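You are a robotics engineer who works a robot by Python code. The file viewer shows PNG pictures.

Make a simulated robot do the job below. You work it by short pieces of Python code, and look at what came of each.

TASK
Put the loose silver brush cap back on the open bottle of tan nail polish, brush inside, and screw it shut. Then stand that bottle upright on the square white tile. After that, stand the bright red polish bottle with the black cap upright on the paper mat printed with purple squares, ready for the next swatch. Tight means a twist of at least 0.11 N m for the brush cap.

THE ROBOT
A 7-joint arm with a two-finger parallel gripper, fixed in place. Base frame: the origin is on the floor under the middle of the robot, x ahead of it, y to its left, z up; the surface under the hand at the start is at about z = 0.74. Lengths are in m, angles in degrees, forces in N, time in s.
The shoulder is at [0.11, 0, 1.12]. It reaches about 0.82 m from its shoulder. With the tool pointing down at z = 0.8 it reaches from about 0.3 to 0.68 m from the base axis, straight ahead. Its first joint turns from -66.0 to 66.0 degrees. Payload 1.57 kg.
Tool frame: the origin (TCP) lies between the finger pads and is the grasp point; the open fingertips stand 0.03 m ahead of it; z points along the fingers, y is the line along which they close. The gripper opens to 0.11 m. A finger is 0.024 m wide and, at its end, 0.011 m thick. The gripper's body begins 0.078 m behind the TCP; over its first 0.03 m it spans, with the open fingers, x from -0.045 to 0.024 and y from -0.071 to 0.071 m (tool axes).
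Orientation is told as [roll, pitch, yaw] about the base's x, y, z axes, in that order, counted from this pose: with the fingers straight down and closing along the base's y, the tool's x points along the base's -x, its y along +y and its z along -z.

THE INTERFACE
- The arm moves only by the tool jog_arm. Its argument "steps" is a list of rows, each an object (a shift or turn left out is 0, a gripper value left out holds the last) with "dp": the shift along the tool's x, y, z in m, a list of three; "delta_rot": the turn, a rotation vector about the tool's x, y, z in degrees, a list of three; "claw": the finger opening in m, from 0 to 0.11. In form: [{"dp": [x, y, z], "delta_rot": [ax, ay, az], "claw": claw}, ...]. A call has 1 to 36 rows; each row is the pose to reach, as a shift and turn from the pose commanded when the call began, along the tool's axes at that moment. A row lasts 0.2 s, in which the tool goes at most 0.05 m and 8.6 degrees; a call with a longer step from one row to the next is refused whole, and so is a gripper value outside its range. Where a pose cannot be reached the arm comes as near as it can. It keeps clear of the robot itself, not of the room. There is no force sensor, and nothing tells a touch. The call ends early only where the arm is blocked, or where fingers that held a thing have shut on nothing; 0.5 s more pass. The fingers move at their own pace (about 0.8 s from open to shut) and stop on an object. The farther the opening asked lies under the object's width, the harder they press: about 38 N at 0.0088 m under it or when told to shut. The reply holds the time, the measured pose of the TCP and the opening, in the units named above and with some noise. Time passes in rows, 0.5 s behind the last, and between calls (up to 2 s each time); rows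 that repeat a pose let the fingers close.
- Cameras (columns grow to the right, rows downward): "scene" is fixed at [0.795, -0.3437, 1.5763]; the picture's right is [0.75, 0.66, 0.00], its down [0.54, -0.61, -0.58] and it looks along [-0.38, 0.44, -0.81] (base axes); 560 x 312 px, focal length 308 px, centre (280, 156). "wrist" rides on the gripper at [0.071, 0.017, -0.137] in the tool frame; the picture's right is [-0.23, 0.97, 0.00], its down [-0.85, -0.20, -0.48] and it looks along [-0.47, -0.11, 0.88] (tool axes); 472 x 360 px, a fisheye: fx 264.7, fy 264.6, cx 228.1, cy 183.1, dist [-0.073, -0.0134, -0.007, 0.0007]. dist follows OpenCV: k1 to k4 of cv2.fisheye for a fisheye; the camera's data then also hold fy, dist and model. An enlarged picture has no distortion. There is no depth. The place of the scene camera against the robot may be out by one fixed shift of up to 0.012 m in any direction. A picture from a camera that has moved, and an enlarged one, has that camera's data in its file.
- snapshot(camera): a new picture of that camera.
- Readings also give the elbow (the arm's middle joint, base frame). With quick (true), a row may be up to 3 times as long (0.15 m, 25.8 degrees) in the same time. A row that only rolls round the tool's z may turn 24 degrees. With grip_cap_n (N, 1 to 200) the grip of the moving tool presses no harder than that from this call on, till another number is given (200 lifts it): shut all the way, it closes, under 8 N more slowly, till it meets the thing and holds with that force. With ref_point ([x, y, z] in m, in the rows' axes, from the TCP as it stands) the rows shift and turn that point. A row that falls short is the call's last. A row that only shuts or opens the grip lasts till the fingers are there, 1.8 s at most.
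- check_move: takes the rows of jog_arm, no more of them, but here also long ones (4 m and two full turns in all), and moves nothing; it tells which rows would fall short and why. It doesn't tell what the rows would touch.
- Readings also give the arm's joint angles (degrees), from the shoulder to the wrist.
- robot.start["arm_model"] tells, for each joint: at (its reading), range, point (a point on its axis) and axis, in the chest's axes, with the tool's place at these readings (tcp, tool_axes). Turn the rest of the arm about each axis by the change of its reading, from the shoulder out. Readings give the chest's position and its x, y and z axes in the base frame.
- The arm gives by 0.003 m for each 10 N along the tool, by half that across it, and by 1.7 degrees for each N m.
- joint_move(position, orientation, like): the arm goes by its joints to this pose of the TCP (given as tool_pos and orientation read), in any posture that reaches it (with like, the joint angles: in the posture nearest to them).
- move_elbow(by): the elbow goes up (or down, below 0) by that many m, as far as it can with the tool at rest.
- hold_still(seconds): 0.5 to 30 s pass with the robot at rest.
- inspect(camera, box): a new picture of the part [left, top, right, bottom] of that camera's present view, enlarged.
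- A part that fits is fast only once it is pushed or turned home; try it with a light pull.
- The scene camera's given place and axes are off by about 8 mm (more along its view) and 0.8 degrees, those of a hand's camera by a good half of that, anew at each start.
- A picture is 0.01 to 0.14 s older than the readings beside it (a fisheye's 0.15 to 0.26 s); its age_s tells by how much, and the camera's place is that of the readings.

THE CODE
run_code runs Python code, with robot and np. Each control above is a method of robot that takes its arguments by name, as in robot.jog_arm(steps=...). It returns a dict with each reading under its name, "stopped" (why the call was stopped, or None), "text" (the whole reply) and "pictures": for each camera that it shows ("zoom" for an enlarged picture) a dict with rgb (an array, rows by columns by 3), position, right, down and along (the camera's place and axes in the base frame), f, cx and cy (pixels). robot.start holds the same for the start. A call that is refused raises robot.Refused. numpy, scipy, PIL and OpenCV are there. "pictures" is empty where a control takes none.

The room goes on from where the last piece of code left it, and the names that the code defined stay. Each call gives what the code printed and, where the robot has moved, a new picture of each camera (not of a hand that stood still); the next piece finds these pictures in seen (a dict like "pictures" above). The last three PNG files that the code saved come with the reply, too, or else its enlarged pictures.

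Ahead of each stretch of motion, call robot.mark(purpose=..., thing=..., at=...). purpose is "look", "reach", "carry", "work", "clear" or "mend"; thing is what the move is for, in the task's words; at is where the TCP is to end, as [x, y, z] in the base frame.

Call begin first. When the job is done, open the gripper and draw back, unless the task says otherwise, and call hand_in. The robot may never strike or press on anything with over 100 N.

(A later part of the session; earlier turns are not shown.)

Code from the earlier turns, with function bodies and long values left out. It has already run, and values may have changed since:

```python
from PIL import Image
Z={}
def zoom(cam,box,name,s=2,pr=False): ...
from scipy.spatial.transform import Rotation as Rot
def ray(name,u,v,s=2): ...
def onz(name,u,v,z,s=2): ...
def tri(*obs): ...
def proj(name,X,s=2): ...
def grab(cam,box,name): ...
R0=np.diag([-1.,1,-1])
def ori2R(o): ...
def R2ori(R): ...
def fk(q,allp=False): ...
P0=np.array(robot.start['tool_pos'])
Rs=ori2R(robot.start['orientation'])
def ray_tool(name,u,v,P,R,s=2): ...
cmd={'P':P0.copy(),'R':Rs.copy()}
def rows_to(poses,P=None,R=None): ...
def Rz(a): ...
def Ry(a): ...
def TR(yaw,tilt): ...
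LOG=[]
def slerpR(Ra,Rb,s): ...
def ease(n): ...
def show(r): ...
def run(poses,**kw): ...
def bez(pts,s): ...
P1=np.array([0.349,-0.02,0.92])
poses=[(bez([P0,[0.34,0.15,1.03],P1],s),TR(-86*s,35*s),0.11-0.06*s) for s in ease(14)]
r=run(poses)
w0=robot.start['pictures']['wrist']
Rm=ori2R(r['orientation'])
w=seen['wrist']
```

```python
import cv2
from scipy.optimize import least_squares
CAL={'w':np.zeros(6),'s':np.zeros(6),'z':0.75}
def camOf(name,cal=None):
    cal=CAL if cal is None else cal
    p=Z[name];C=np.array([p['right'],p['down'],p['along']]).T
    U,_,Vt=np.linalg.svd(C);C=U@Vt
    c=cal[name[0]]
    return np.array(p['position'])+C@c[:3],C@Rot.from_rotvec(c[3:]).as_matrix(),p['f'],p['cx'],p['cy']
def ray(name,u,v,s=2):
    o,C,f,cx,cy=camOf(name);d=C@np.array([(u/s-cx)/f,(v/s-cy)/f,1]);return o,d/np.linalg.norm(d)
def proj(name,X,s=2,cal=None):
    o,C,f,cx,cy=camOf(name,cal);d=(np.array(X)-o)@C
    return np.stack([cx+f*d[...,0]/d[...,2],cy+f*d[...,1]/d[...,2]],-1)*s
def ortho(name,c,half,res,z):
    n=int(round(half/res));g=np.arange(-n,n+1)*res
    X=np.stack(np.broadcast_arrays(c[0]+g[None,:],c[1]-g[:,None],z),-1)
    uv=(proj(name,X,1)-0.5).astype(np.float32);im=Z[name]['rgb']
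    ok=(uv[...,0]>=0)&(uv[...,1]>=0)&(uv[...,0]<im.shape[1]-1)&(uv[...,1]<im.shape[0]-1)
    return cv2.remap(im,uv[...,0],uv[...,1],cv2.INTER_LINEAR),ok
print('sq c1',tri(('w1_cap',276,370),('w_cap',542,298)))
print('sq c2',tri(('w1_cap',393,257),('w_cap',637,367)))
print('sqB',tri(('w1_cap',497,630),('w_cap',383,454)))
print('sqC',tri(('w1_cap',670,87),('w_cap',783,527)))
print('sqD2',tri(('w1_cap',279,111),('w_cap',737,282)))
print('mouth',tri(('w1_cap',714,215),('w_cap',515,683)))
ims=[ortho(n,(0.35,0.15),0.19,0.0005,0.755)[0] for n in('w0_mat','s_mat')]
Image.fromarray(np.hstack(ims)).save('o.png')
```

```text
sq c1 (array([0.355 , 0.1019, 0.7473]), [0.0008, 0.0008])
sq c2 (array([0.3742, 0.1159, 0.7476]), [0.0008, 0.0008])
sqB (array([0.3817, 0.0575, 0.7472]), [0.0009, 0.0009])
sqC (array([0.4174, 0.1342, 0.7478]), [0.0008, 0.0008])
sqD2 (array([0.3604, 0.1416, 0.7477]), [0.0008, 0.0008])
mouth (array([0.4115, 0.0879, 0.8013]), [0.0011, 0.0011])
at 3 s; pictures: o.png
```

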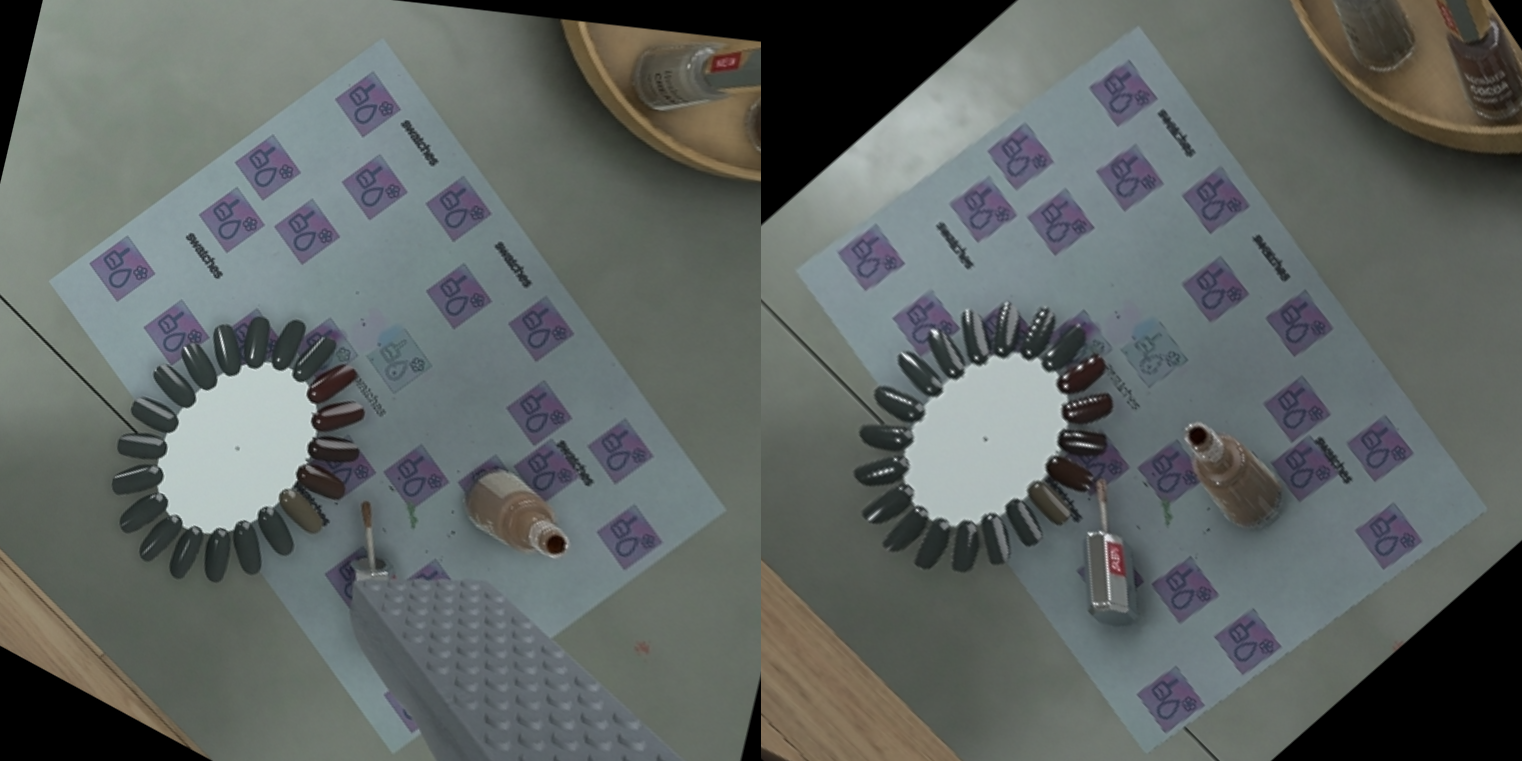

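```python
px=[(367,104),(267,167),(231,220),(307,231),(374,186),(458,208),(122,269),(458,296),(541,329),(538,412),(620,451),(629,537),(415,476)]
LM=[]
for u,v in px:
    X=np.array([0.35+(u-380)*0.0005,0.15-(v-380)*0.0005,0.755]);LM.append(onz('w0_mat',*proj('w0_mat',X),0.7475)[:2])
ref=np.array([0.35+(1170-761-380)*0.0005,0.15-(473-380)*0.0005])
for u,v in [(1185,589),(1247,641),(1169,700)]:
    LM.append(LM[12]+np.array([0.35+(u-761-380)*0.0005,0.15-(v-380)*0.0005])-ref)
LM=np.array(LM)
res=0.0002
c12=np.mean([onz('w1_cap',*uv,0.7475) for uv in[(276,370),(508,366)]],0)
def feat(im):
    g=cv2.GaussianBlur(im[...,1].astype(np.float32),(0,0),1.5);return g
TPL=feat(ortho('w1_cap',c12,0.013,res,0.7475)[0])
OBS={}
def match(name,search=0.014,thr=0.8,zz=None):
    z=CAL['z'] if zz is None else zz;out=[]
    for i,c in enumerate(LM):
        im,ok=ortho(name,c,0.013+search,res,z)
        if ok.mean()<0.3: continue
        m=cv2.matchTemplate(feat(im),TPL,cv2.TM_CCOEFF_NORMED);_,mx,_,(x,y)=cv2.minMaxLoc(m)
        if mx<thr or x in(0,m.shape[1]-1) or y in(0,m.shape[0]-1) or not ok[y:y+TPL.shape[0],x:x+TPL.shape[1]].all(): continue
        dx=0.5*(m[y,x-1]-m[y,x+1])/(m[y,x-1]-2*m[y,x]+m[y,x+1]);dy=0.5*(m[y-1,x]-m[y+1,x])/(m[y-1,x]-2*m[y,x]+m[y+1,x])
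        n=(m.shape[0]-1)/2
        X=np.array([c[0]+(x+dx-n)*res,c[1]-(y+dy-n)*res,z])
        out.append((i,proj(name,X,1),mx))
    OBS[name]=out;print(name,[(i,round(m,2)) for i,_,m in out])
CAL['z']=0.7475
for n in ['w0_0','w0_1','w0_2','w1_0','w1_1','w1_2','w1_3','w1_cap','s0_0','s0_1']: match(n)
def BA(extra=None,sp=0.0004,sr=0.0008):
    views=sorted({n.split('_')[0] for n in OBS if n[0]=='w'})
    def unpack(x):
        return {'w':x[:6],'s':x[6:12],'z':x[12]},x[13:13+2*len(LM)].reshape(-1,2),x[13+2*len(LM):].reshape(-1,6)
    def f(x,rep=False):
        cal,L,V=unpack(x);out=[]
        for n,ob in OBS.items():
            if not ob: continue
            c=dict(cal)
            if n[0]=='w': c['w']=cal['w']+V[views.index(n.split('_')[0])]
            X=np.array([[*L[i],cal['z']] for i,_,_ in ob]);e=(proj(n,X,1,c)-np.array([o[1] for o in ob]))
            if rep: print(n,np.round(np.sqrt((e**2).mean()),2),end='; ')
            out.append(e.ravel()/0.3)
        out+= [cal['w'][:3]/0.003,cal['w'][3:]/0.006,cal['s'][:3]/0.01,cal['s'][3:]/0.01,(V[:,:3]/sp).ravel(),(V[:,3:]/sr).ravel(),(L-LM).ravel()/0.1]
        if extra: out.append(extra(cal))
        return np.concatenate(out)
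    x0=np.r_[CAL['w'],CAL['s'],CAL['z'],LM.ravel(),np.zeros(6*len(views))]
    s=least_squares(f,x0,x_scale=0.001);f(s.x,True)
    cal,L,V=unpack(s.x);sd=np.sqrt(np.diag(np.linalg.inv(s.jac.T@s.jac)))
    print('\n',cal,'\nsd',sd[:15]);print(V*1000)
    CAL.update(cal);LM[:]=L
BA()
print('mouth',tri(('w1_cap',714,215),('w_cap',515,683),('s_cap',772,236)))
print('brush tip',tri(('s_cap',478,168),('w_cap',457,274),('w1_cap',194,431)))
print('brush base',tri(('s_cap',443,204),('w_cap',398,292),('w1_cap',209,509)))
```

```text
w0_0 [(1, 0.98), (2, 0.98), (3, 0.98), (6, 0.98)]
w0_1 [(0, 0.98), (1, 0.98), (3, 0.98), (4, 0.98), (5, 0.98), (7, 0.98), (8, 0.98)]
w0_2 [(7, 0.98), (8, 0.98), (9, 0.98), (10, 0.98), (11, 0.98), (12, 0.99)]
w1_0 [(0, 0.98), (1, 0.98), (2, 0.98), (3, 0.98), (4, 0.98), (6, 0.98)]
w1_1 [(0, 0.98), (4, 0.98), (5, 0.98), (7, 0.98), (8, 0.98), (9, 0.97), (10, 0.98)]
w1_2 [(8, 0.98), (9, 0.97), (10, 0.98), (11, 0.99)]
w1_3 []
w1_cap [(12, 1.0)]
s0_0 [(0, 0.97), (1, 0.97), (2, 0.97), (3, 0.97), (4, 0.98), (5, 0.97), (6, 0.97), (7, 0.97)]
s0_1 [(8, 0.98), (9, 0.97), (10, 0.98), (11, 0.97), (12, 0.96), (13, 0.97), (14, 0.97), (15, 0.97)]
w0_0 0.1; w0_1 0.09; w0_2 0.08; w1_0 0.05; w1_1 0.11; w1_2 0.13; w1_cap 0.03; s0_0 0.04; s0_1 0.03; 
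 {'w': array([-0.001 ,  0.0018,  0.0004,  0.0017, -0.0008,  0.0032]), 's': array([-0.0038,  0.0063,  0.005 , -0.0041,  0.0046, -0.0053]), 'z': np.float64(0.7484622813675633)} 
sd [0.0019 0.0011 0.0026 0.0015 0.0017 0.0033 0.0033 0.0032 0.0057 0.0018 0.0022 0.0029 0.0035 0.002  0.0019]
[[-0.0212  0.0541 -0.077  -0.3554  0.2893 -0.637 ]
 [ 0.0035 -0.0215  0.0839  0.3854 -0.3037  0.6931]]
mouth (array([0.4109, 0.0863, 0.8019]), [0.0005, 0.0004, 0.0001])
brush tip (array([0.3419, 0.0891, 0.7577]), [0.0004, 0.0001, 0.0004])
brush base (array([0.3429, 0.0775, 0.7591]), [0.001, 0.0008, 0.0003])
at 3 s; pictures: none, as the robot has not moved
```

```python
MS=[]
def addmount(r,w):
    C=np.array([w['right'],w['down'],w['along']]).T
    Pq,Rq=fk(r['joint angles']);Rm=ori2R(r['orientation'])
    MS.append((Rm.T@(w['position']-r['tool_pos']),Rm.T@C,Rq.T@(w['position']-Pq),Rq.T@C))
addmount(robot.start,w0);addmount(r,seen['wrist'])
for m in MS: print(m[0],m[2],np.degrees(Rot.from_matrix(m[1]).as_rotvec()),np.degrees(Rot.from_matrix(m[3]).as_rotvec()))
MP=np.array([0.0708,0.017,-0.1372]);MR=Rot.from_matrix([m[1] for m in MS]+[m[3] for m in MS]).mean().as_matrix()
def toolOf(name):
    p=Z[name] if isinstance(name,str) else name
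    C=np.array([p['right'],p['down'],p['along']]).T;U,_,Vt=np.linalg.svd(C);R=U@Vt@MR.T
    return np.array(p['position'])-R@MP,R
FO=[('w_cap',260,292,-1,.11),('w1_f',160,305,-1,.05),('w0_fR',133,288,1,.11),('w1_f',662,191,1,.05)]
def finger_fit(cal):
    def f(x):
        out=[]
        for n,u,v,sg,op in FO:
            P,R=toolOf(n);out.append(proj(n,P+R@[x[0],sg*(op/2+x[1]),x[2]],2,cal)-[u,v])
        return np.concatenate(out)/2.5
    x=np.array([0.012,0.001,0.025])
    for _ in range(3):
        f0=f(x);J=np.array([(f(x+e*1e-6)-f0)/1e-6 for e in np.eye(3)]).T;x=x-np.linalg.lstsq(J,f0,rcond=None)[0]
    return x,f(x)
print(finger_fit({'w':np.zeros(6)}),finger_fit(CAL))
BA(lambda c:finger_fit(c)[1]);print(finger_fit(CAL))
print(toolOf('w1_f')[0],R2ori(toolOf('w1_f')[1]),toolOf('w_cap')[0],R2ori(toolOf('w_cap')[1]))
print('mouth',tri(('w1_cap',714,215),('w_cap',515,683),('s_cap',772,236)))
print('brush tip',tri(('s_cap',478,168),('w_cap',457,274),('w1_cap',194,431)))
for a,b in [((211,372),(259,863)),((241,397),(314,853)),((343,239),(205,624)),((376,262),(259,614)),((406,295),(302,614)),((277,433),(358,850))]: print(tri(('s_cap',*a),('w1_cap',*b)))
zc=CAL['z']+0.0095
for uv in [(172,646),(303,613),(219,883),(359,852),(194,431),(209,509),(231,612),(181,452),(213,447)]: print(uv,onz('w1_cap',*uv,zc))
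```

```text
[ 0.0702  0.0164 -0.1385] [ 0.0698  0.017  -0.1376] [-20.4423 -25.6338 100.7114] [-20.4788 -25.6078 100.7728]
[ 0.071   0.017  -0.1363] [ 0.0716  0.0172 -0.1373] [-20.3204 -25.7298 100.6224] [-20.3866 -25.6575 100.8099]
(array([ 0.0166, -0.0009,  0.0157]), array([-0.197 , -1.8143,  5.55  , -0.9005,  5.1926, -0.2447, -0.6949,  1.5244])) (array([ 0.0178, -0.0028,  0.0085]), array([ 0.9319, -0.9726, 11.6438, -1.9565, 11.128 , -2.6136, -1.7764,  1.3867]))
w0_0 0.1; w0_1 0.09; w0_2 0.08; w1_0 0.06; w1_1 0.11; w1_2 0.13; w1_cap 0.04; s0_0 0.05; s0_1 0.03; 
 {'w': array([ 0.0018,  0.0014,  0.0017,  0.0008, -0.0009,  0.0041]), 's': array([-0.0009,  0.0101,  0.0002, -0.0039,  0.0047, -0.0045]), 'z': np.float64(0.7439374249525513)} 
sd [0.0004 0.001  0.0025 0.0013 0.0017 0.0019 0.0021 0.002  0.0047 0.0018 0.0018 0.0018 0.0017 0.0008 0.0007]
[[-0.0854  0.1295 -0.1633 -0.519   0.1922 -0.7225]
 [-0.0097 -0.0783  0.2072  0.5132 -0.2766  0.7432]]
(array([0.0121, 0.001 , 0.0232]), array([-0.2812, -0.5227,  0.4734,  0.5705, -0.1763, -0.4499,  0.3585,  0.7126]))
[ 0.3486 -0.022   0.9194] [  0.0344  35.0165 -86.0056] [0.2447 0.2453 1.0761] [ 0.1293 -0.0115  0.0254]
mouth (array([0.4139, 0.0875, 0.7975]), [0.0006, 0.0005, 0.0001])
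brush tip (array([0.3443, 0.0904, 0.753 ]), [0.0004, 0.0001, 0.0004])
(array([0.3466, 0.0236, 0.7642]), [0.0001, 0.0001])
(array([0.3541, 0.0235, 0.7645]), [0.0004, 0.0004])
(array([0.3434, 0.0583, 0.7635]), [0.0001, 0.0001])
(array([0.351 , 0.0584, 0.7638]), [0.0001, 0.0001])
(array([0.3568, 0.0592, 0.7588]), [0.0, 0.0])
(array([0.3601, 0.0247, 0.7582]), [0.0, 0.0])
(172, 646) [0.3375 0.0593 0.7534]
(303, 613) [0.3567 0.061  0.7534]
(219, 883) [0.3399 0.024  0.7534]
(359, 852) [0.3601 0.0254 0.7534]
(194, 431) [0.3446 0.0905 0.7534]
(209, 509) [0.3453 0.0786 0.7534]
(231, 612) [0.3465 0.0629 0.7534]
(181, 452) [0.3423 0.0877 0.7534]
(213, 447) [0.347  0.0877 0.7534]
at 3 s; pictures: none, as the robot has not moved
```

```python
zoom('scene',[222,120,262,150],'s1_tip',pr=True)
def overlay(name,segs,out=None,pts=()):
    im=np.array(Image.fromarray(Z[name]['rgb']).resize((Z[name]['rgb'].shape[1]*2,Z[name]['rgb'].shape[0]*2),Image.BICUBIC))
    cols=[(255,0,0),(0,255,0),(255,255,0),(0,255,255),(255,0,255)]
    for k,sg in enumerate(segs):
        uv=proj(name,np.array(sg))-0.5;cv2.polylines(im,[np.round(uv*16).astype(np.int32)],False,cols[k%5],1,cv2.LINE_AA,4)
    for X in pts: cv2.drawMarker(im,tuple(int(a) for a in proj(name,X)),(255,0,0),cv2.MARKER_CROSS,12,1)
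    Image.fromarray(im).save((out or name)+'.png')
def pads(P,R,op,tip=0.03):
    return [[P+R@[x,sg*op/2,z] for x,z in[(.012,-.03),(.012,tip),(-.012,tip),(-.012,-.03)]] for sg in(1,-1)]
P,R=toolOf('w1_f')
overlay('s1_tip',pads(P,R,0.052));overlay('w1_f',pads(P,R,0.052))
```

```text
s1_tip (312, 560, 3) {'position': array([ 0.795 , -0.3437,  1.5763]), 'right': array([0.7509, 0.6604, 0.    ]), 'down': array([ 0.5368, -0.6104, -0.5825]), 'along': array([-0.3847,  0.4374, -0.8128]), 'f': 3204.2, 'cx': 675.2, 'cy': 374.4, 'age_s': 0.06}
at 3 s; pictures: s1_tip.png, w1_f.png
```

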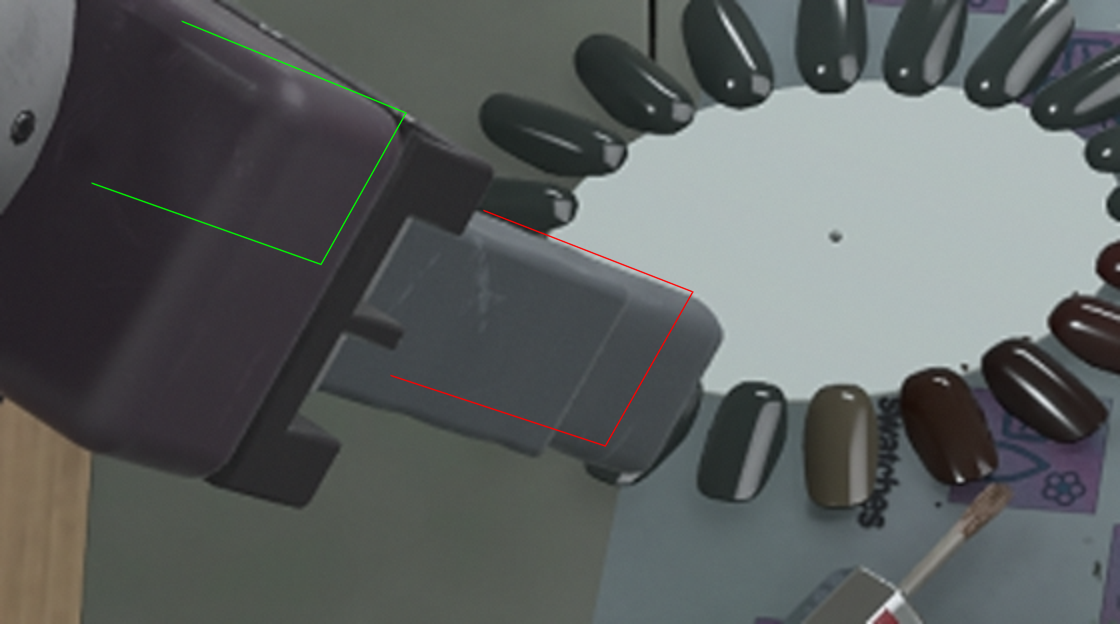

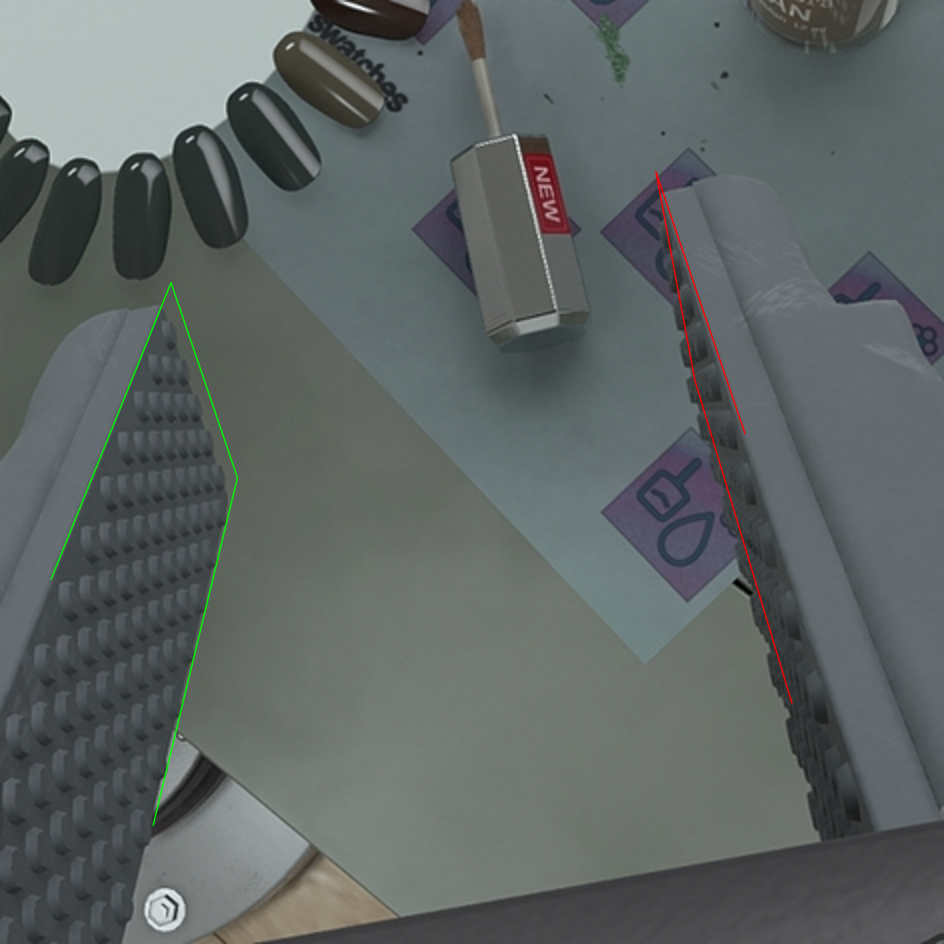

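```python
Pg=np.array([0.3503,0.0243,0.773])
P2=Pg+[0.0007,-0.008,0.028]
Pa=cmd['P'].copy()
poses=[(Pa+(P2-Pa)*s,TR(-86+s,35+20*s),0.05-0.01*s) for s in ease(8)]
r=run(poses)
zoom('wrist',[170,90,290,210],'w2_cap');addmount(r,Z['w2_cap'])
print(toolOf('w2_cap')[0],R2ori(toolOf('w2_cap')[1]),fk(r['joint angles'])[0])
zoom('scene',[230,130,290,170],'s2_cap');
```

```text
stopped None t 5.4 pos [0.35, 0.0157, 0.8043] ori [-0.1, 55.1, -85.2] open 0.0408 q [39.2, 74.8, 13.0, 108.6, 44.1, 43.8, 8.5]
  cmd [0.351  0.0163 0.801 ] [  0.  55. -85.] err mm [-1.  -0.6  3.3]
[0.3516 0.0158 0.8027] [ -0.1651  55.0644 -85.2379] [0.3509 0.0156 0.8025]
at 5 s; pictures: scene, wrist, w2_cap.png, s2_cap.png
```

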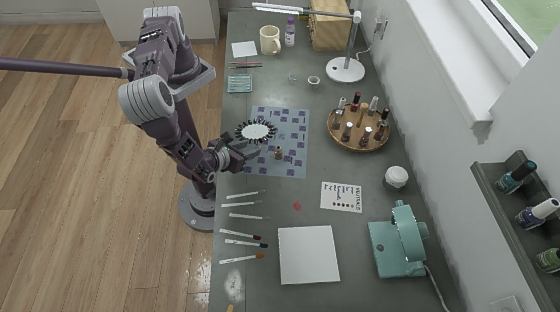

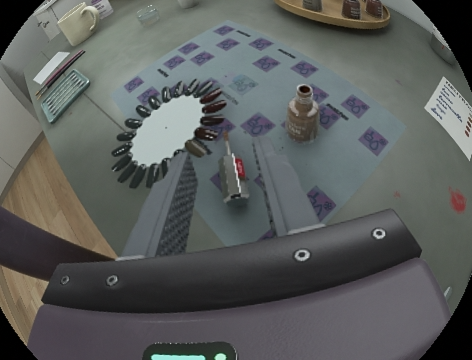

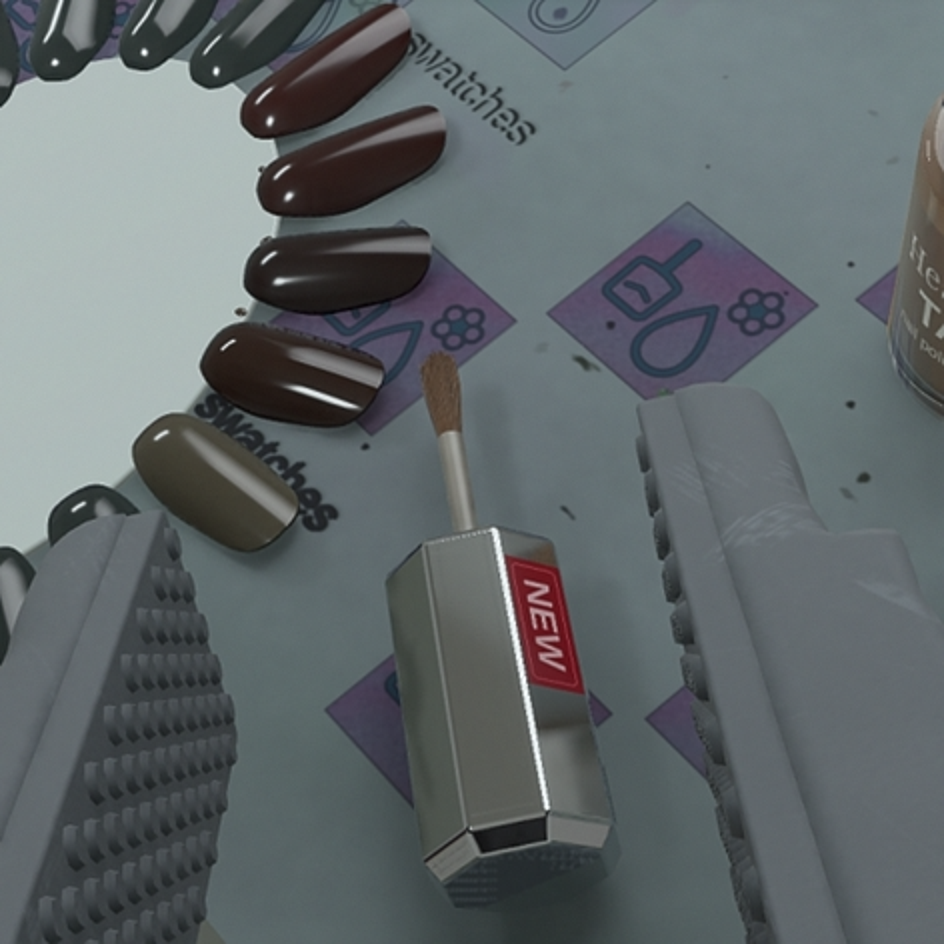

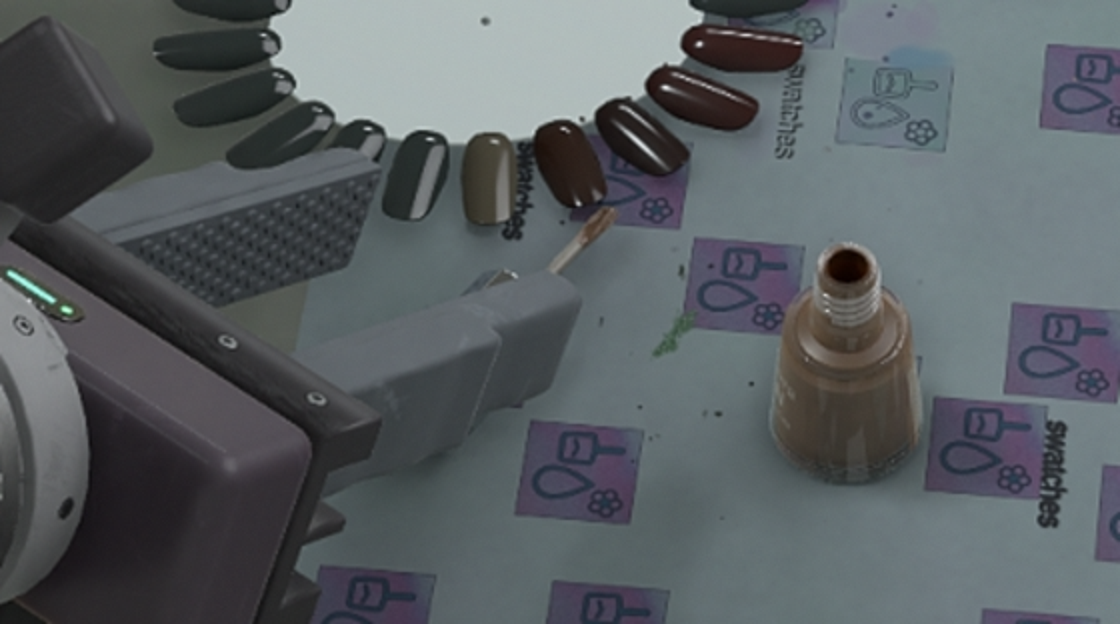

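```python
for i,b in enumerate([[170,15,290,135],[290,60,400,170],[110,30,220,140]]): grab('wrist',b,'w2_%d'%i)
zoom('wrist',[265,75,340,150],'w2_bot')
for n in ['w2_0','w2_1','w2_2','w2_cap']: match(n,0.008)
FO+=[('w2_cap',163,510,-1,.0404),('w2_cap',638,403,1,.0404)]
def extra(c):
    x,f=finger_fit(c);P,R=toolOf('w2_cap')
    e=(proj('s2_cap',P+R@[x[0],-(0.0202+x[1]),x[2]],2,c)-[381,170])/4
    return np.r_[f,e]
BA(extra);print(finger_fit(CAL),extra(CAL)[-2:])
print('mouth',tri(('w1_cap',714,215),('w_cap',515,683),('s_cap',772,236)))
print('brush tip',tri(('s_cap',478,168),('w_cap',457,274),('w1_cap',194,431),('w2_cap',438,353)))
for a,b,c in [((211,372),(259,863),(469,828)),((241,397),(314,853),(547,814)),((343,239),(205,624),(423,543)),((376,262),(259,614),(494,530))]: print(tri(('s_cap',*a),('w1_cap',*b),('w2_cap',*c)))
overlay('s2_cap',pads(*toolOf('w2_cap'),0.0424))
```

```text
w2_0 [(0, 0.98), (1, 0.98), (2, 0.98), (3, 0.98), (4, 0.98), (5, 0.98), (7, 0.98)]
w2_1 [(8, 0.98), (10, 0.98), (11, 0.97)]
w2_2 [(1, 0.98), (2, 0.98), (3, 0.98), (6, 0.98)]
w2_cap [(12, 0.98)]
w0_0 0.07; w0_1 0.15; w0_2 0.11; w1_0 0.15; w1_1 0.18; w1_2 0.25; w1_cap 0.49; s0_0 0.09; s0_1 0.07; w2_0 0.11; w2_1 0.22; w2_2 0.17; w2_cap 0.46; 
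 {'w': array([ 0.0006, -0.0019,  0.0021, -0.0046,  0.0046,  0.0034]), 's': array([ 0.0039,  0.0089, -0.0018, -0.006 ,  0.0019, -0.0056]), 'z': np.float64(0.7408562830970663)} 
sd [0.0003 0.0007 0.0015 0.001  0.0012 0.0015 0.0018 0.0018 0.0034 0.0017 0.0017 0.0016 0.0009 0.0005 0.0005]
[[ 0.3677 -0.2267  0.1935  0.5604  0.8036 -0.0251]
 [ 0.1245  0.5847  0.3685  1.3539 -1.6654  1.6533]
 [-0.4597 -0.5322 -0.6767 -1.9021  1.0486 -1.8807]]
(array([0.0136, 0.0012, 0.0258]), array([-0.6531, -1.1154, -0.0908,  0.483 , -0.6982,  0.2592,  0.7837,  0.8364,  0.3759, -0.0838,  0.0894,  0.1531])) [-1.0039 -1.451 ]
mouth (array([0.4147, 0.0892, 0.796 ]), [0.0009, 0.0009, 0.0005])
brush tip (array([0.3452, 0.0919, 0.7512]), [0.0006, 0.0003, 0.0007, 0.0004])
(array([0.3471, 0.0255, 0.7608]), [0.0003, 0.0004, 0.0004])
(array([0.355 , 0.0253, 0.7617]), [0.0007, 0.0006, 0.0005])
(array([0.3438, 0.0605, 0.7598]), [0.0003, 0.0005, 0.0004])
(array([0.3516, 0.0605, 0.7604]), [0.0004, 0.0005, 0.0005])
at 5 s; pictures: w2_bot.png, s2_cap.png
```

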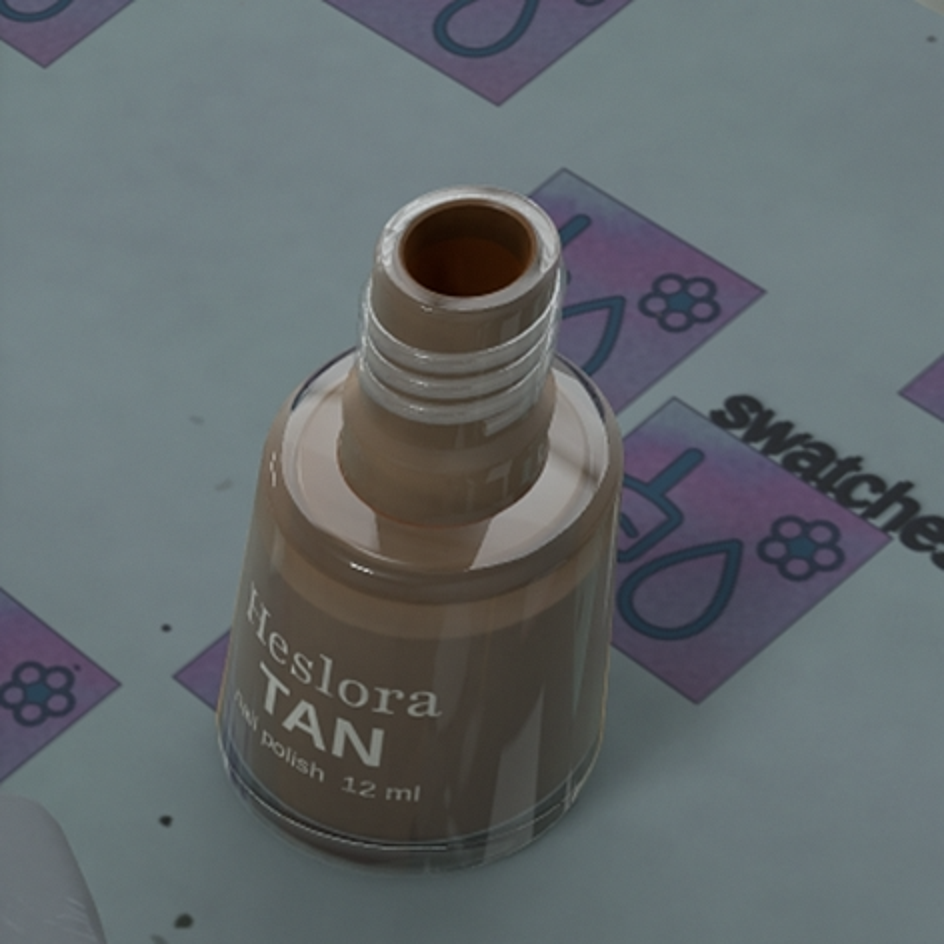

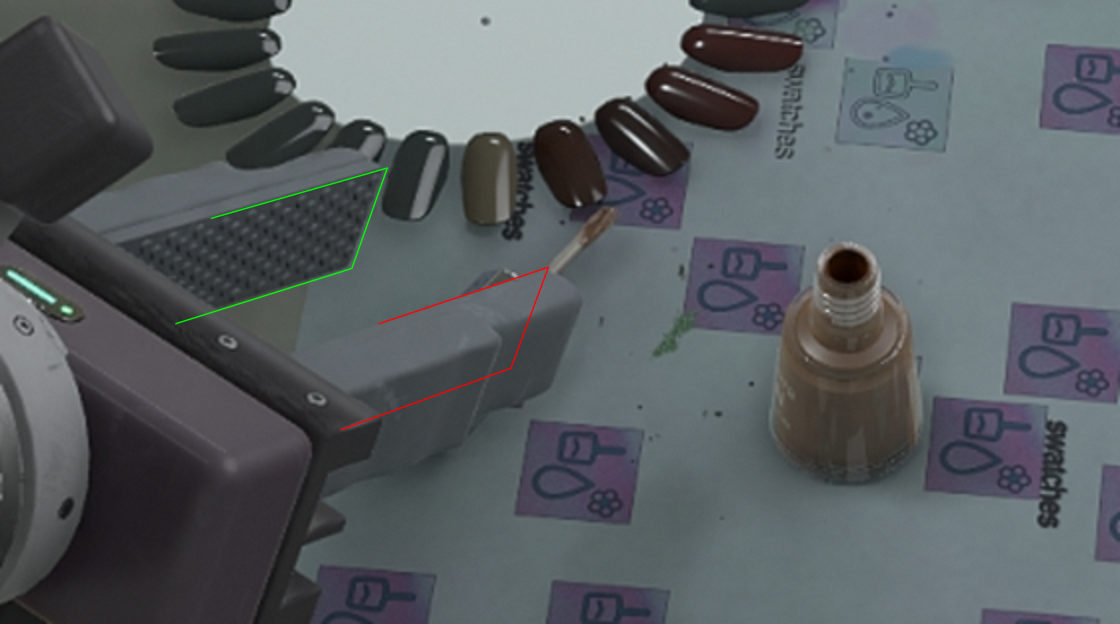

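```python
CAL['V']={}
def camOf(name,cal=None):
    cal=CAL if cal is None else cal
    p=Z[name];C=np.array([p['right'],p['down'],p['along']]).T
    U,_,Vt=np.linalg.svd(C);C=U@Vt
    c=cal[name[0]]+cal.get('V',{}).get(name.split('_')[0],0)
    return np.array(p['position'])+C@c[:3],C@Rot.from_rotvec(c[3:]).as_matrix(),p['f'],p['cx'],p['cy']
def toolTrue(name,cal=None):
    cal=CAL if cal is None else cal
    o,C,*_=camOf(name,cal);c=cal['w']
    R=C@(MR@Rot.from_rotvec(c[3:]).as_matrix()).T
    return o-R@(MP+MR@c[:3]),R
def finger_fit(cal):
    cal={'w':cal['w']};pre=[(toolOf(n),camOf(n,cal)) for n,*_ in FO]
    def f(x):
        out=[]
        for ((P,R),(o,C,ff,cx,cy)),(n,u,v,sg,op) in zip(pre,FO):
            d=(P+R@[x[0],sg*(op/2+x[1]),x[2]]-o)@C;out.append([2*(cx+ff*d[0]/d[2])-u,2*(cy+ff*d[1]/d[2])-v])
        return np.concatenate(out)/2.5
    x=np.array([0.012,0.001,0.025])
    for _ in range(3):
        f0=f(x);J=np.array([(f(x+e*1e-6)-f0)/1e-6 for e in np.eye(3)]).T;x=x-np.linalg.lstsq(J,f0,rcond=None)[0]
    return x,f(x)
def extra(c):
    x,f=finger_fit(c);P,R=toolTrue('w2_cap',c)
    e=(proj('s2_cap',P+R@[x[0],-(0.0202+x[1]),x[2]],2,c)-[381,170])/3
    return np.r_[f,e,(x[0]-0.012)/0.0005,(x[2]-0.028)/0.002]
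def BA(extra=None,sp=0.0008,sr=0.002):
    views=sorted({n.split('_')[0] for n in OBS if n[0]=='w'})
    def unpack(x):
        V=x[13+2*len(LM):].reshape(-1,6)
        return {'w':x[:6],'s':x[6:12],'z':x[12],'V':dict(zip(views,V))},x[13:13+2*len(LM)].reshape(-1,2),V
    def f(x,rep=False):
        cal,L,V=unpack(x);out=[]
        for n,ob in OBS.items():
            if not ob: continue
            X=np.array([[*L[i],cal['z']] for i,_,_ in ob]);e=(proj(n,X,1,cal)-np.array([o[1] for o in ob]))
            if rep: print(n,np.round(np.sqrt((e**2).mean()),2),end='; ')
            out.append(e.ravel()/0.2)
        out+= [cal['w'][:3]/0.003,cal['w'][3:]/0.006,cal['s'][:3]/0.01,cal['s'][3:]/0.01,(V[:,:3]/sp).ravel(),(V[:,3:]/sr).ravel(),(L-LM).ravel()/0.1]
        if extra: out.append(extra(cal))
        return np.concatenate(out)
    x0=np.r_[CAL['w'],CAL['s'],CAL['z'],LM.ravel(),np.concatenate([CAL['V'].get(v,np.zeros(6)) for v in views])]
    s=least_squares(f,x0,x_scale=0.001);f(s.x,True)
    cal,L,V=unpack(s.x);sd=np.sqrt(np.diag(np.linalg.inv(s.jac.T@s.jac)))
    print('\n',cal['w'],cal['s'],cal['z'],'\nsd',sd[:15]);print(V*1000)
    CAL.update(cal);LM[:]=L
BA(extra);print(finger_fit(CAL)[0],extra(CAL))
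MO=[('w1_cap',714,215),('w_cap',515,683),('s_cap',772,236),('w2_bot',469,247)]
print('mouth',tri(*MO))
print('brush tip',tri(('s_cap',478,168),('w_cap',457,274),('w1_cap',194,431),('w2_cap',438,353)))
for a,b,c in [((211,372),(259,863),(469,828)),((241,397),(314,853),(547,814)),((343,239),(205,624),(423,543)),((376,262),(259,614),(494,530))]: print(tri(('s_cap',*a),('w1_cap',*b),('w2_cap',*c)))
P,R=toolTrue('w2_cap');print('tool',P,R2ori(R))
def circ(c,r,z,n=48,ph=0): 
    t=np.linspace(0,2*np.pi,n+1)+ph;return np.stack([c[0]+r*np.cos(t),c[1]+r*np.sin(t),0*t+z],-1)
B=tri(*MO)[0]
overlay('w2_bot',[circ(B,.0045,B[2]),circ(B,.0065,B[2]),circ(B,.016,CAL['z']+.003),circ(B,.0085,B[2]-.018),circ(B,.0135,B[2]-.022)])
```

```text
w0_0 0.08; w0_1 0.1; w0_2 0.09; w1_0 0.05; w1_1 0.12; w1_2 0.13; w1_cap 0.15; s0_0 0.05; s0_1 0.05; w2_0 0.08; w2_1 0.07; w2_2 0.14; w2_cap 0.2; 
 [ 0.0013 -0.0011  0.0044 -0.0024  0.0025  0.0035] [ 0.0019  0.0103  0.0023 -0.0052  0.0036 -0.0054] 0.7397643957364576 
sd [0.0003 0.0008 0.0013 0.0014 0.0014 0.0017 0.0017 0.0014 0.0036 0.0012 0.0014 0.0016 0.0011 0.0008 0.0008]
[[ 0.5337 -0.2999  0.119   0.8725  0.5207 -0.2368]
 [ 1.0278  0.9014  1.2813  3.1994 -2.6738  0.4424]
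 [-1.0397 -0.9625 -1.331  -4.0952  3.2972 -1.3885]]
[0.0121 0.0012 0.0275] [-0.5426 -0.9482 -0.1095  0.5444 -0.6501  0.0618  0.734   0.7741  0.3436 -0.0241  0.0237  0.0974 -1.4736 -2.8394  0.202  -0.2466]
mouth (array([0.4146, 0.0888, 0.7947]), [0.0005, 0.0005, 0.0003, 0.0001])
brush tip (array([0.3452, 0.0917, 0.7503]), [0.0006, 0.0001, 0.0004, 0.0003])
(array([0.3471, 0.0255, 0.7599]), [0.0002, 0.0002, 0.0001])
(array([0.3549, 0.0254, 0.7608]), [0.0007, 0.0004, 0.0004])
(array([0.3438, 0.0603, 0.7591]), [0.0002, 0.0002, 0.0001])
(array([0.3516, 0.0603, 0.7597]), [0.0002, 0.0003, 0.0002])
tool [0.3513 0.0155 0.8041] [  0.1333  54.8065 -84.9595]
at 5 s; pictures: w2_bot.png
```

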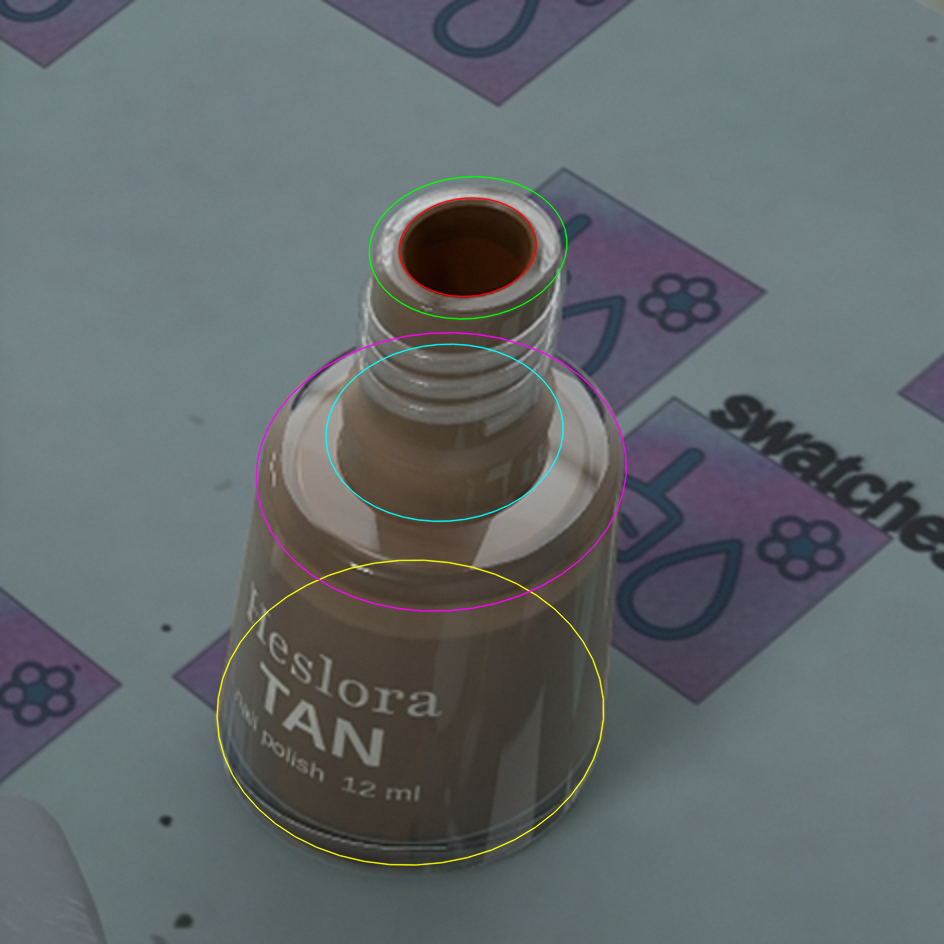

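```python
Pa=cmd['P'].copy();Pg=np.array([0.3505,0.027,0.767])
robot.mark(purpose='reach',thing='loose silver brush cap',at=Pg.tolist())
poses=[(Pa+(Pg-Pa)*s,TR(-85+0.2*s,55),0.04-0.006*s) for s in (0.25,0.55,0.8,0.95,1)]+[(Pg,TR(-84.8,55),0.0)]
r=run(poses,grip_cap_n=25)
zoom('wrist',[170,90,290,210],'w3_cap');addmount(r,Z['w3_cap'])
print(toolOf('w3_cap')[0],R2ori(toolOf('w3_cap')[1]),fk(r['joint angles'])[0])
zoom('scene',[230,130,290,170],'s3_cap');
```

```text
stopped None t 7.7 pos [0.3496, 0.0265, 0.769] ori [-0.1, 55.0, -84.7] open 0.02 q [38.3, 81.0, 13.7, 104.7, 44.3, 41.5, 7.2]
  cmd [0.3505 0.027  0.767 ] [ -0.   55.  -84.8] err mm [-0.9 -0.5  2. ]
[0.3513 0.0285 0.7676] [ -0.1431  55.0918 -84.7251] [0.3509 0.0264 0.768 ]
at 8 s; pictures: scene, wrist, w3_cap.png, s3_cap.png
```

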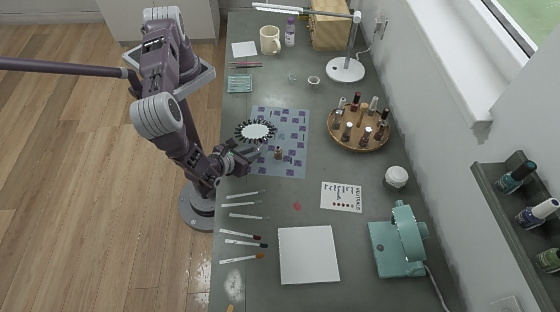

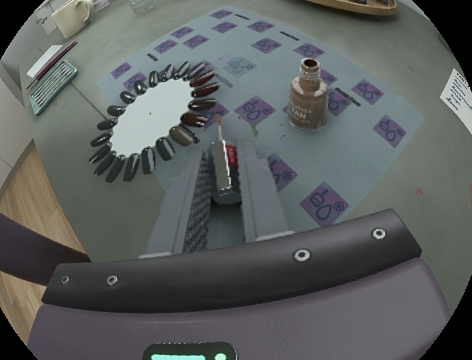

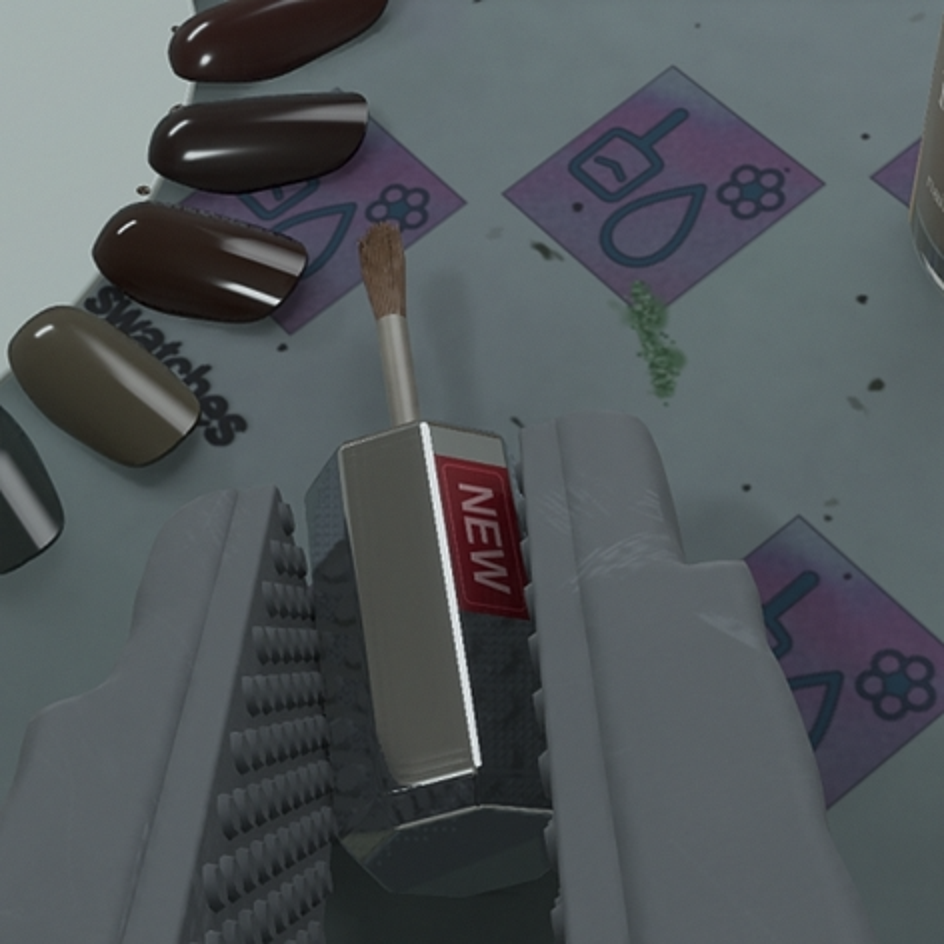

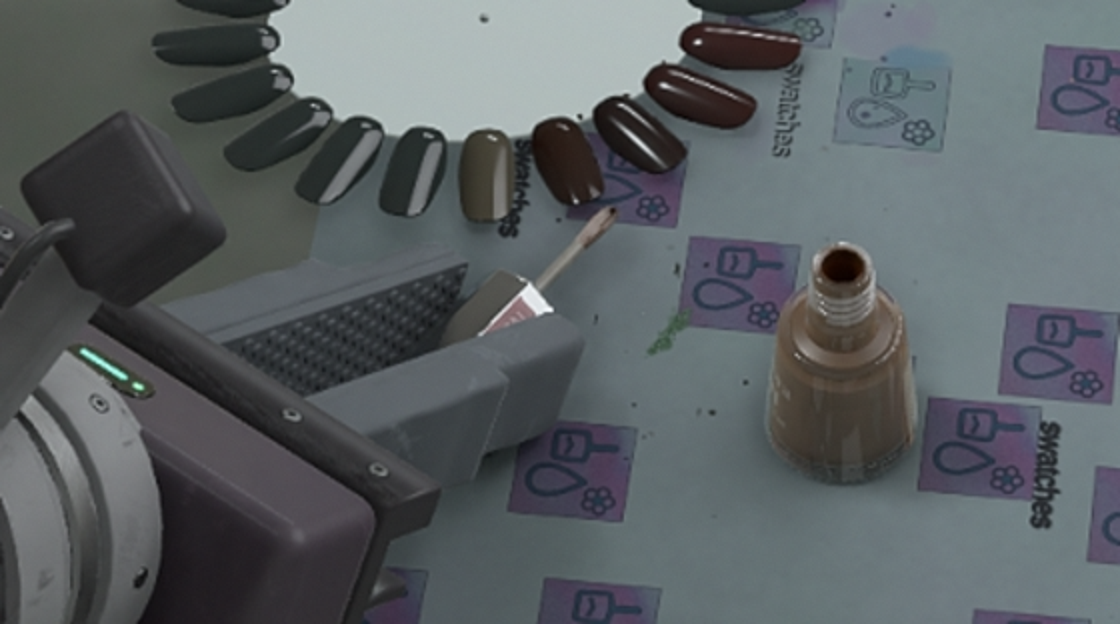

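```python
def cmpimg(a,b,boxes):
    A=cv2.cvtColor(Z[a]['rgb'],cv2.COLOR_RGB2GRAY).astype(np.float32);Bm=cv2.cvtColor(Z[b]['rgb'],cv2.COLOR_RGB2GRAY).astype(np.float32)
    for (u,v,h) in boxes:
        T=A[v-h:v+h,u-h:u+h];S=Bm[v-h-6:v+h+6,u-h-6:u+h+6]
        m=cv2.matchTemplate(S,T,cv2.TM_CCOEFF_NORMED);_,mx,_,(x,y)=cv2.minMaxLoc(m)
        try:
            dx=0.5*(m[y,x-1]-m[y,x+1])/(m[y,x-1]-2*m[y,x]+m[y,x+1]);dy=0.5*(m[y-1,x]-m[y+1,x])/(m[y-1,x]-2*m[y,x]+m[y+1,x])
        except IndexError: dx=dy=0
        print(a,(u,v),round(x+dx-6,2),round(y+dy-6,2),round(mx,2))
grab('scene',[210,165,450,312],'s3_bot');cmpimg('s_bot','s3_bot',[(305,70,25),(386,176,15),(130,192,15)])
grab('scene',[315,80,405,160],'s3_tray');cmpimg('s_tray','s3_tray',[(295,245,25),(260,90,25),(50,190,20),(50,255,20)])
grab('scene',[238,102,313,144],'s3_0');grab('scene',[236,140,311,182],'s3_1')
for i,b in enumerate([[170,5,290,125],[300,60,410,170],[105,10,215,120]]): grab('wrist',b,'w3_%d'%i)
OBS0=dict(OBS)
for n in ['s3_0','s3_1','w3_0','w3_1','w3_2','w3_cap']: match(n,0.006)
for n in ['s3_0','s3_1']:
    for i,uv,_ in OBS[n]: print(i,LM[i],(onz(n,*uv,CAL['z'],1)[:2]-LM[i])*1000)
```

```text
s_bot (305, 70) 0.0 0.01 1.0
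s_bot (386, 176) -0.01 -0.0 1.0
s_bot (130, 192) 0.01 0.05 0.96
s_tray (295, 245) 0.01 -0.01 0.96
s_tray (260, 90) -0.02 -0.0 0.98
s_tray (50, 190) -0.12 0.58 0.94
s_tray (50, 255) -0.94 0.54 0.94
s3_0 [(0, 0.98), (1, 0.97), (2, 0.98), (3, 0.98), (4, 0.98), (5, 0.97), (6, 0.98), (7, 0.98)]
s3_1 [(8, 0.98), (9, 0.98), (10, 0.98), (11, 0.98), (12, 0.95), (14, 0.97)]
w3_0 [(0, 0.98), (1, 0.97), (3, 0.98), (4, 0.97), (5, 0.97), (7, 0.98)]
w3_1 [(8, 0.96), (10, 0.98), (11, 0.98)]
w3_2 [(1, 0.97), (2, 0.97), (3, 0.98), (6, 0.98)]
w3_cap [(12, 0.99)]
0 [0.3504 0.2916] [ 0.7537 -0.183 ]
1 [0.299  0.2595] [0.4629 0.2466]
2 [0.2805 0.2327] [0.2162 0.4184]
3 [0.319  0.2266] [0.1698 0.0756]
4 [0.3537 0.2493] [ 0.3815 -0.206 ]
5 [0.3967 0.2382] [ 0.2805 -0.596 ]
6 [0.2245 0.2079] [-0.0694  0.9236]
7 [0.3967 0.1934] [-0.1289 -0.5891]
8 [0.4388 0.1767] [-0.2915 -0.9882]
9 [0.4376 0.1337] [-0.677  -1.0066]
10 [0.4792 0.1141] [-0.8554 -1.3657]
11 [0.4837 0.0701] [-1.2412 -1.4002]
12 [0.3746 0.101 ] [-1.049  -0.4567]
14 [0.4131 0.0164] [-1.8367 -0.8699]
at 8 s; pictures: 054_zoom.png, 055_zoom.png, 056_zoom.png
```

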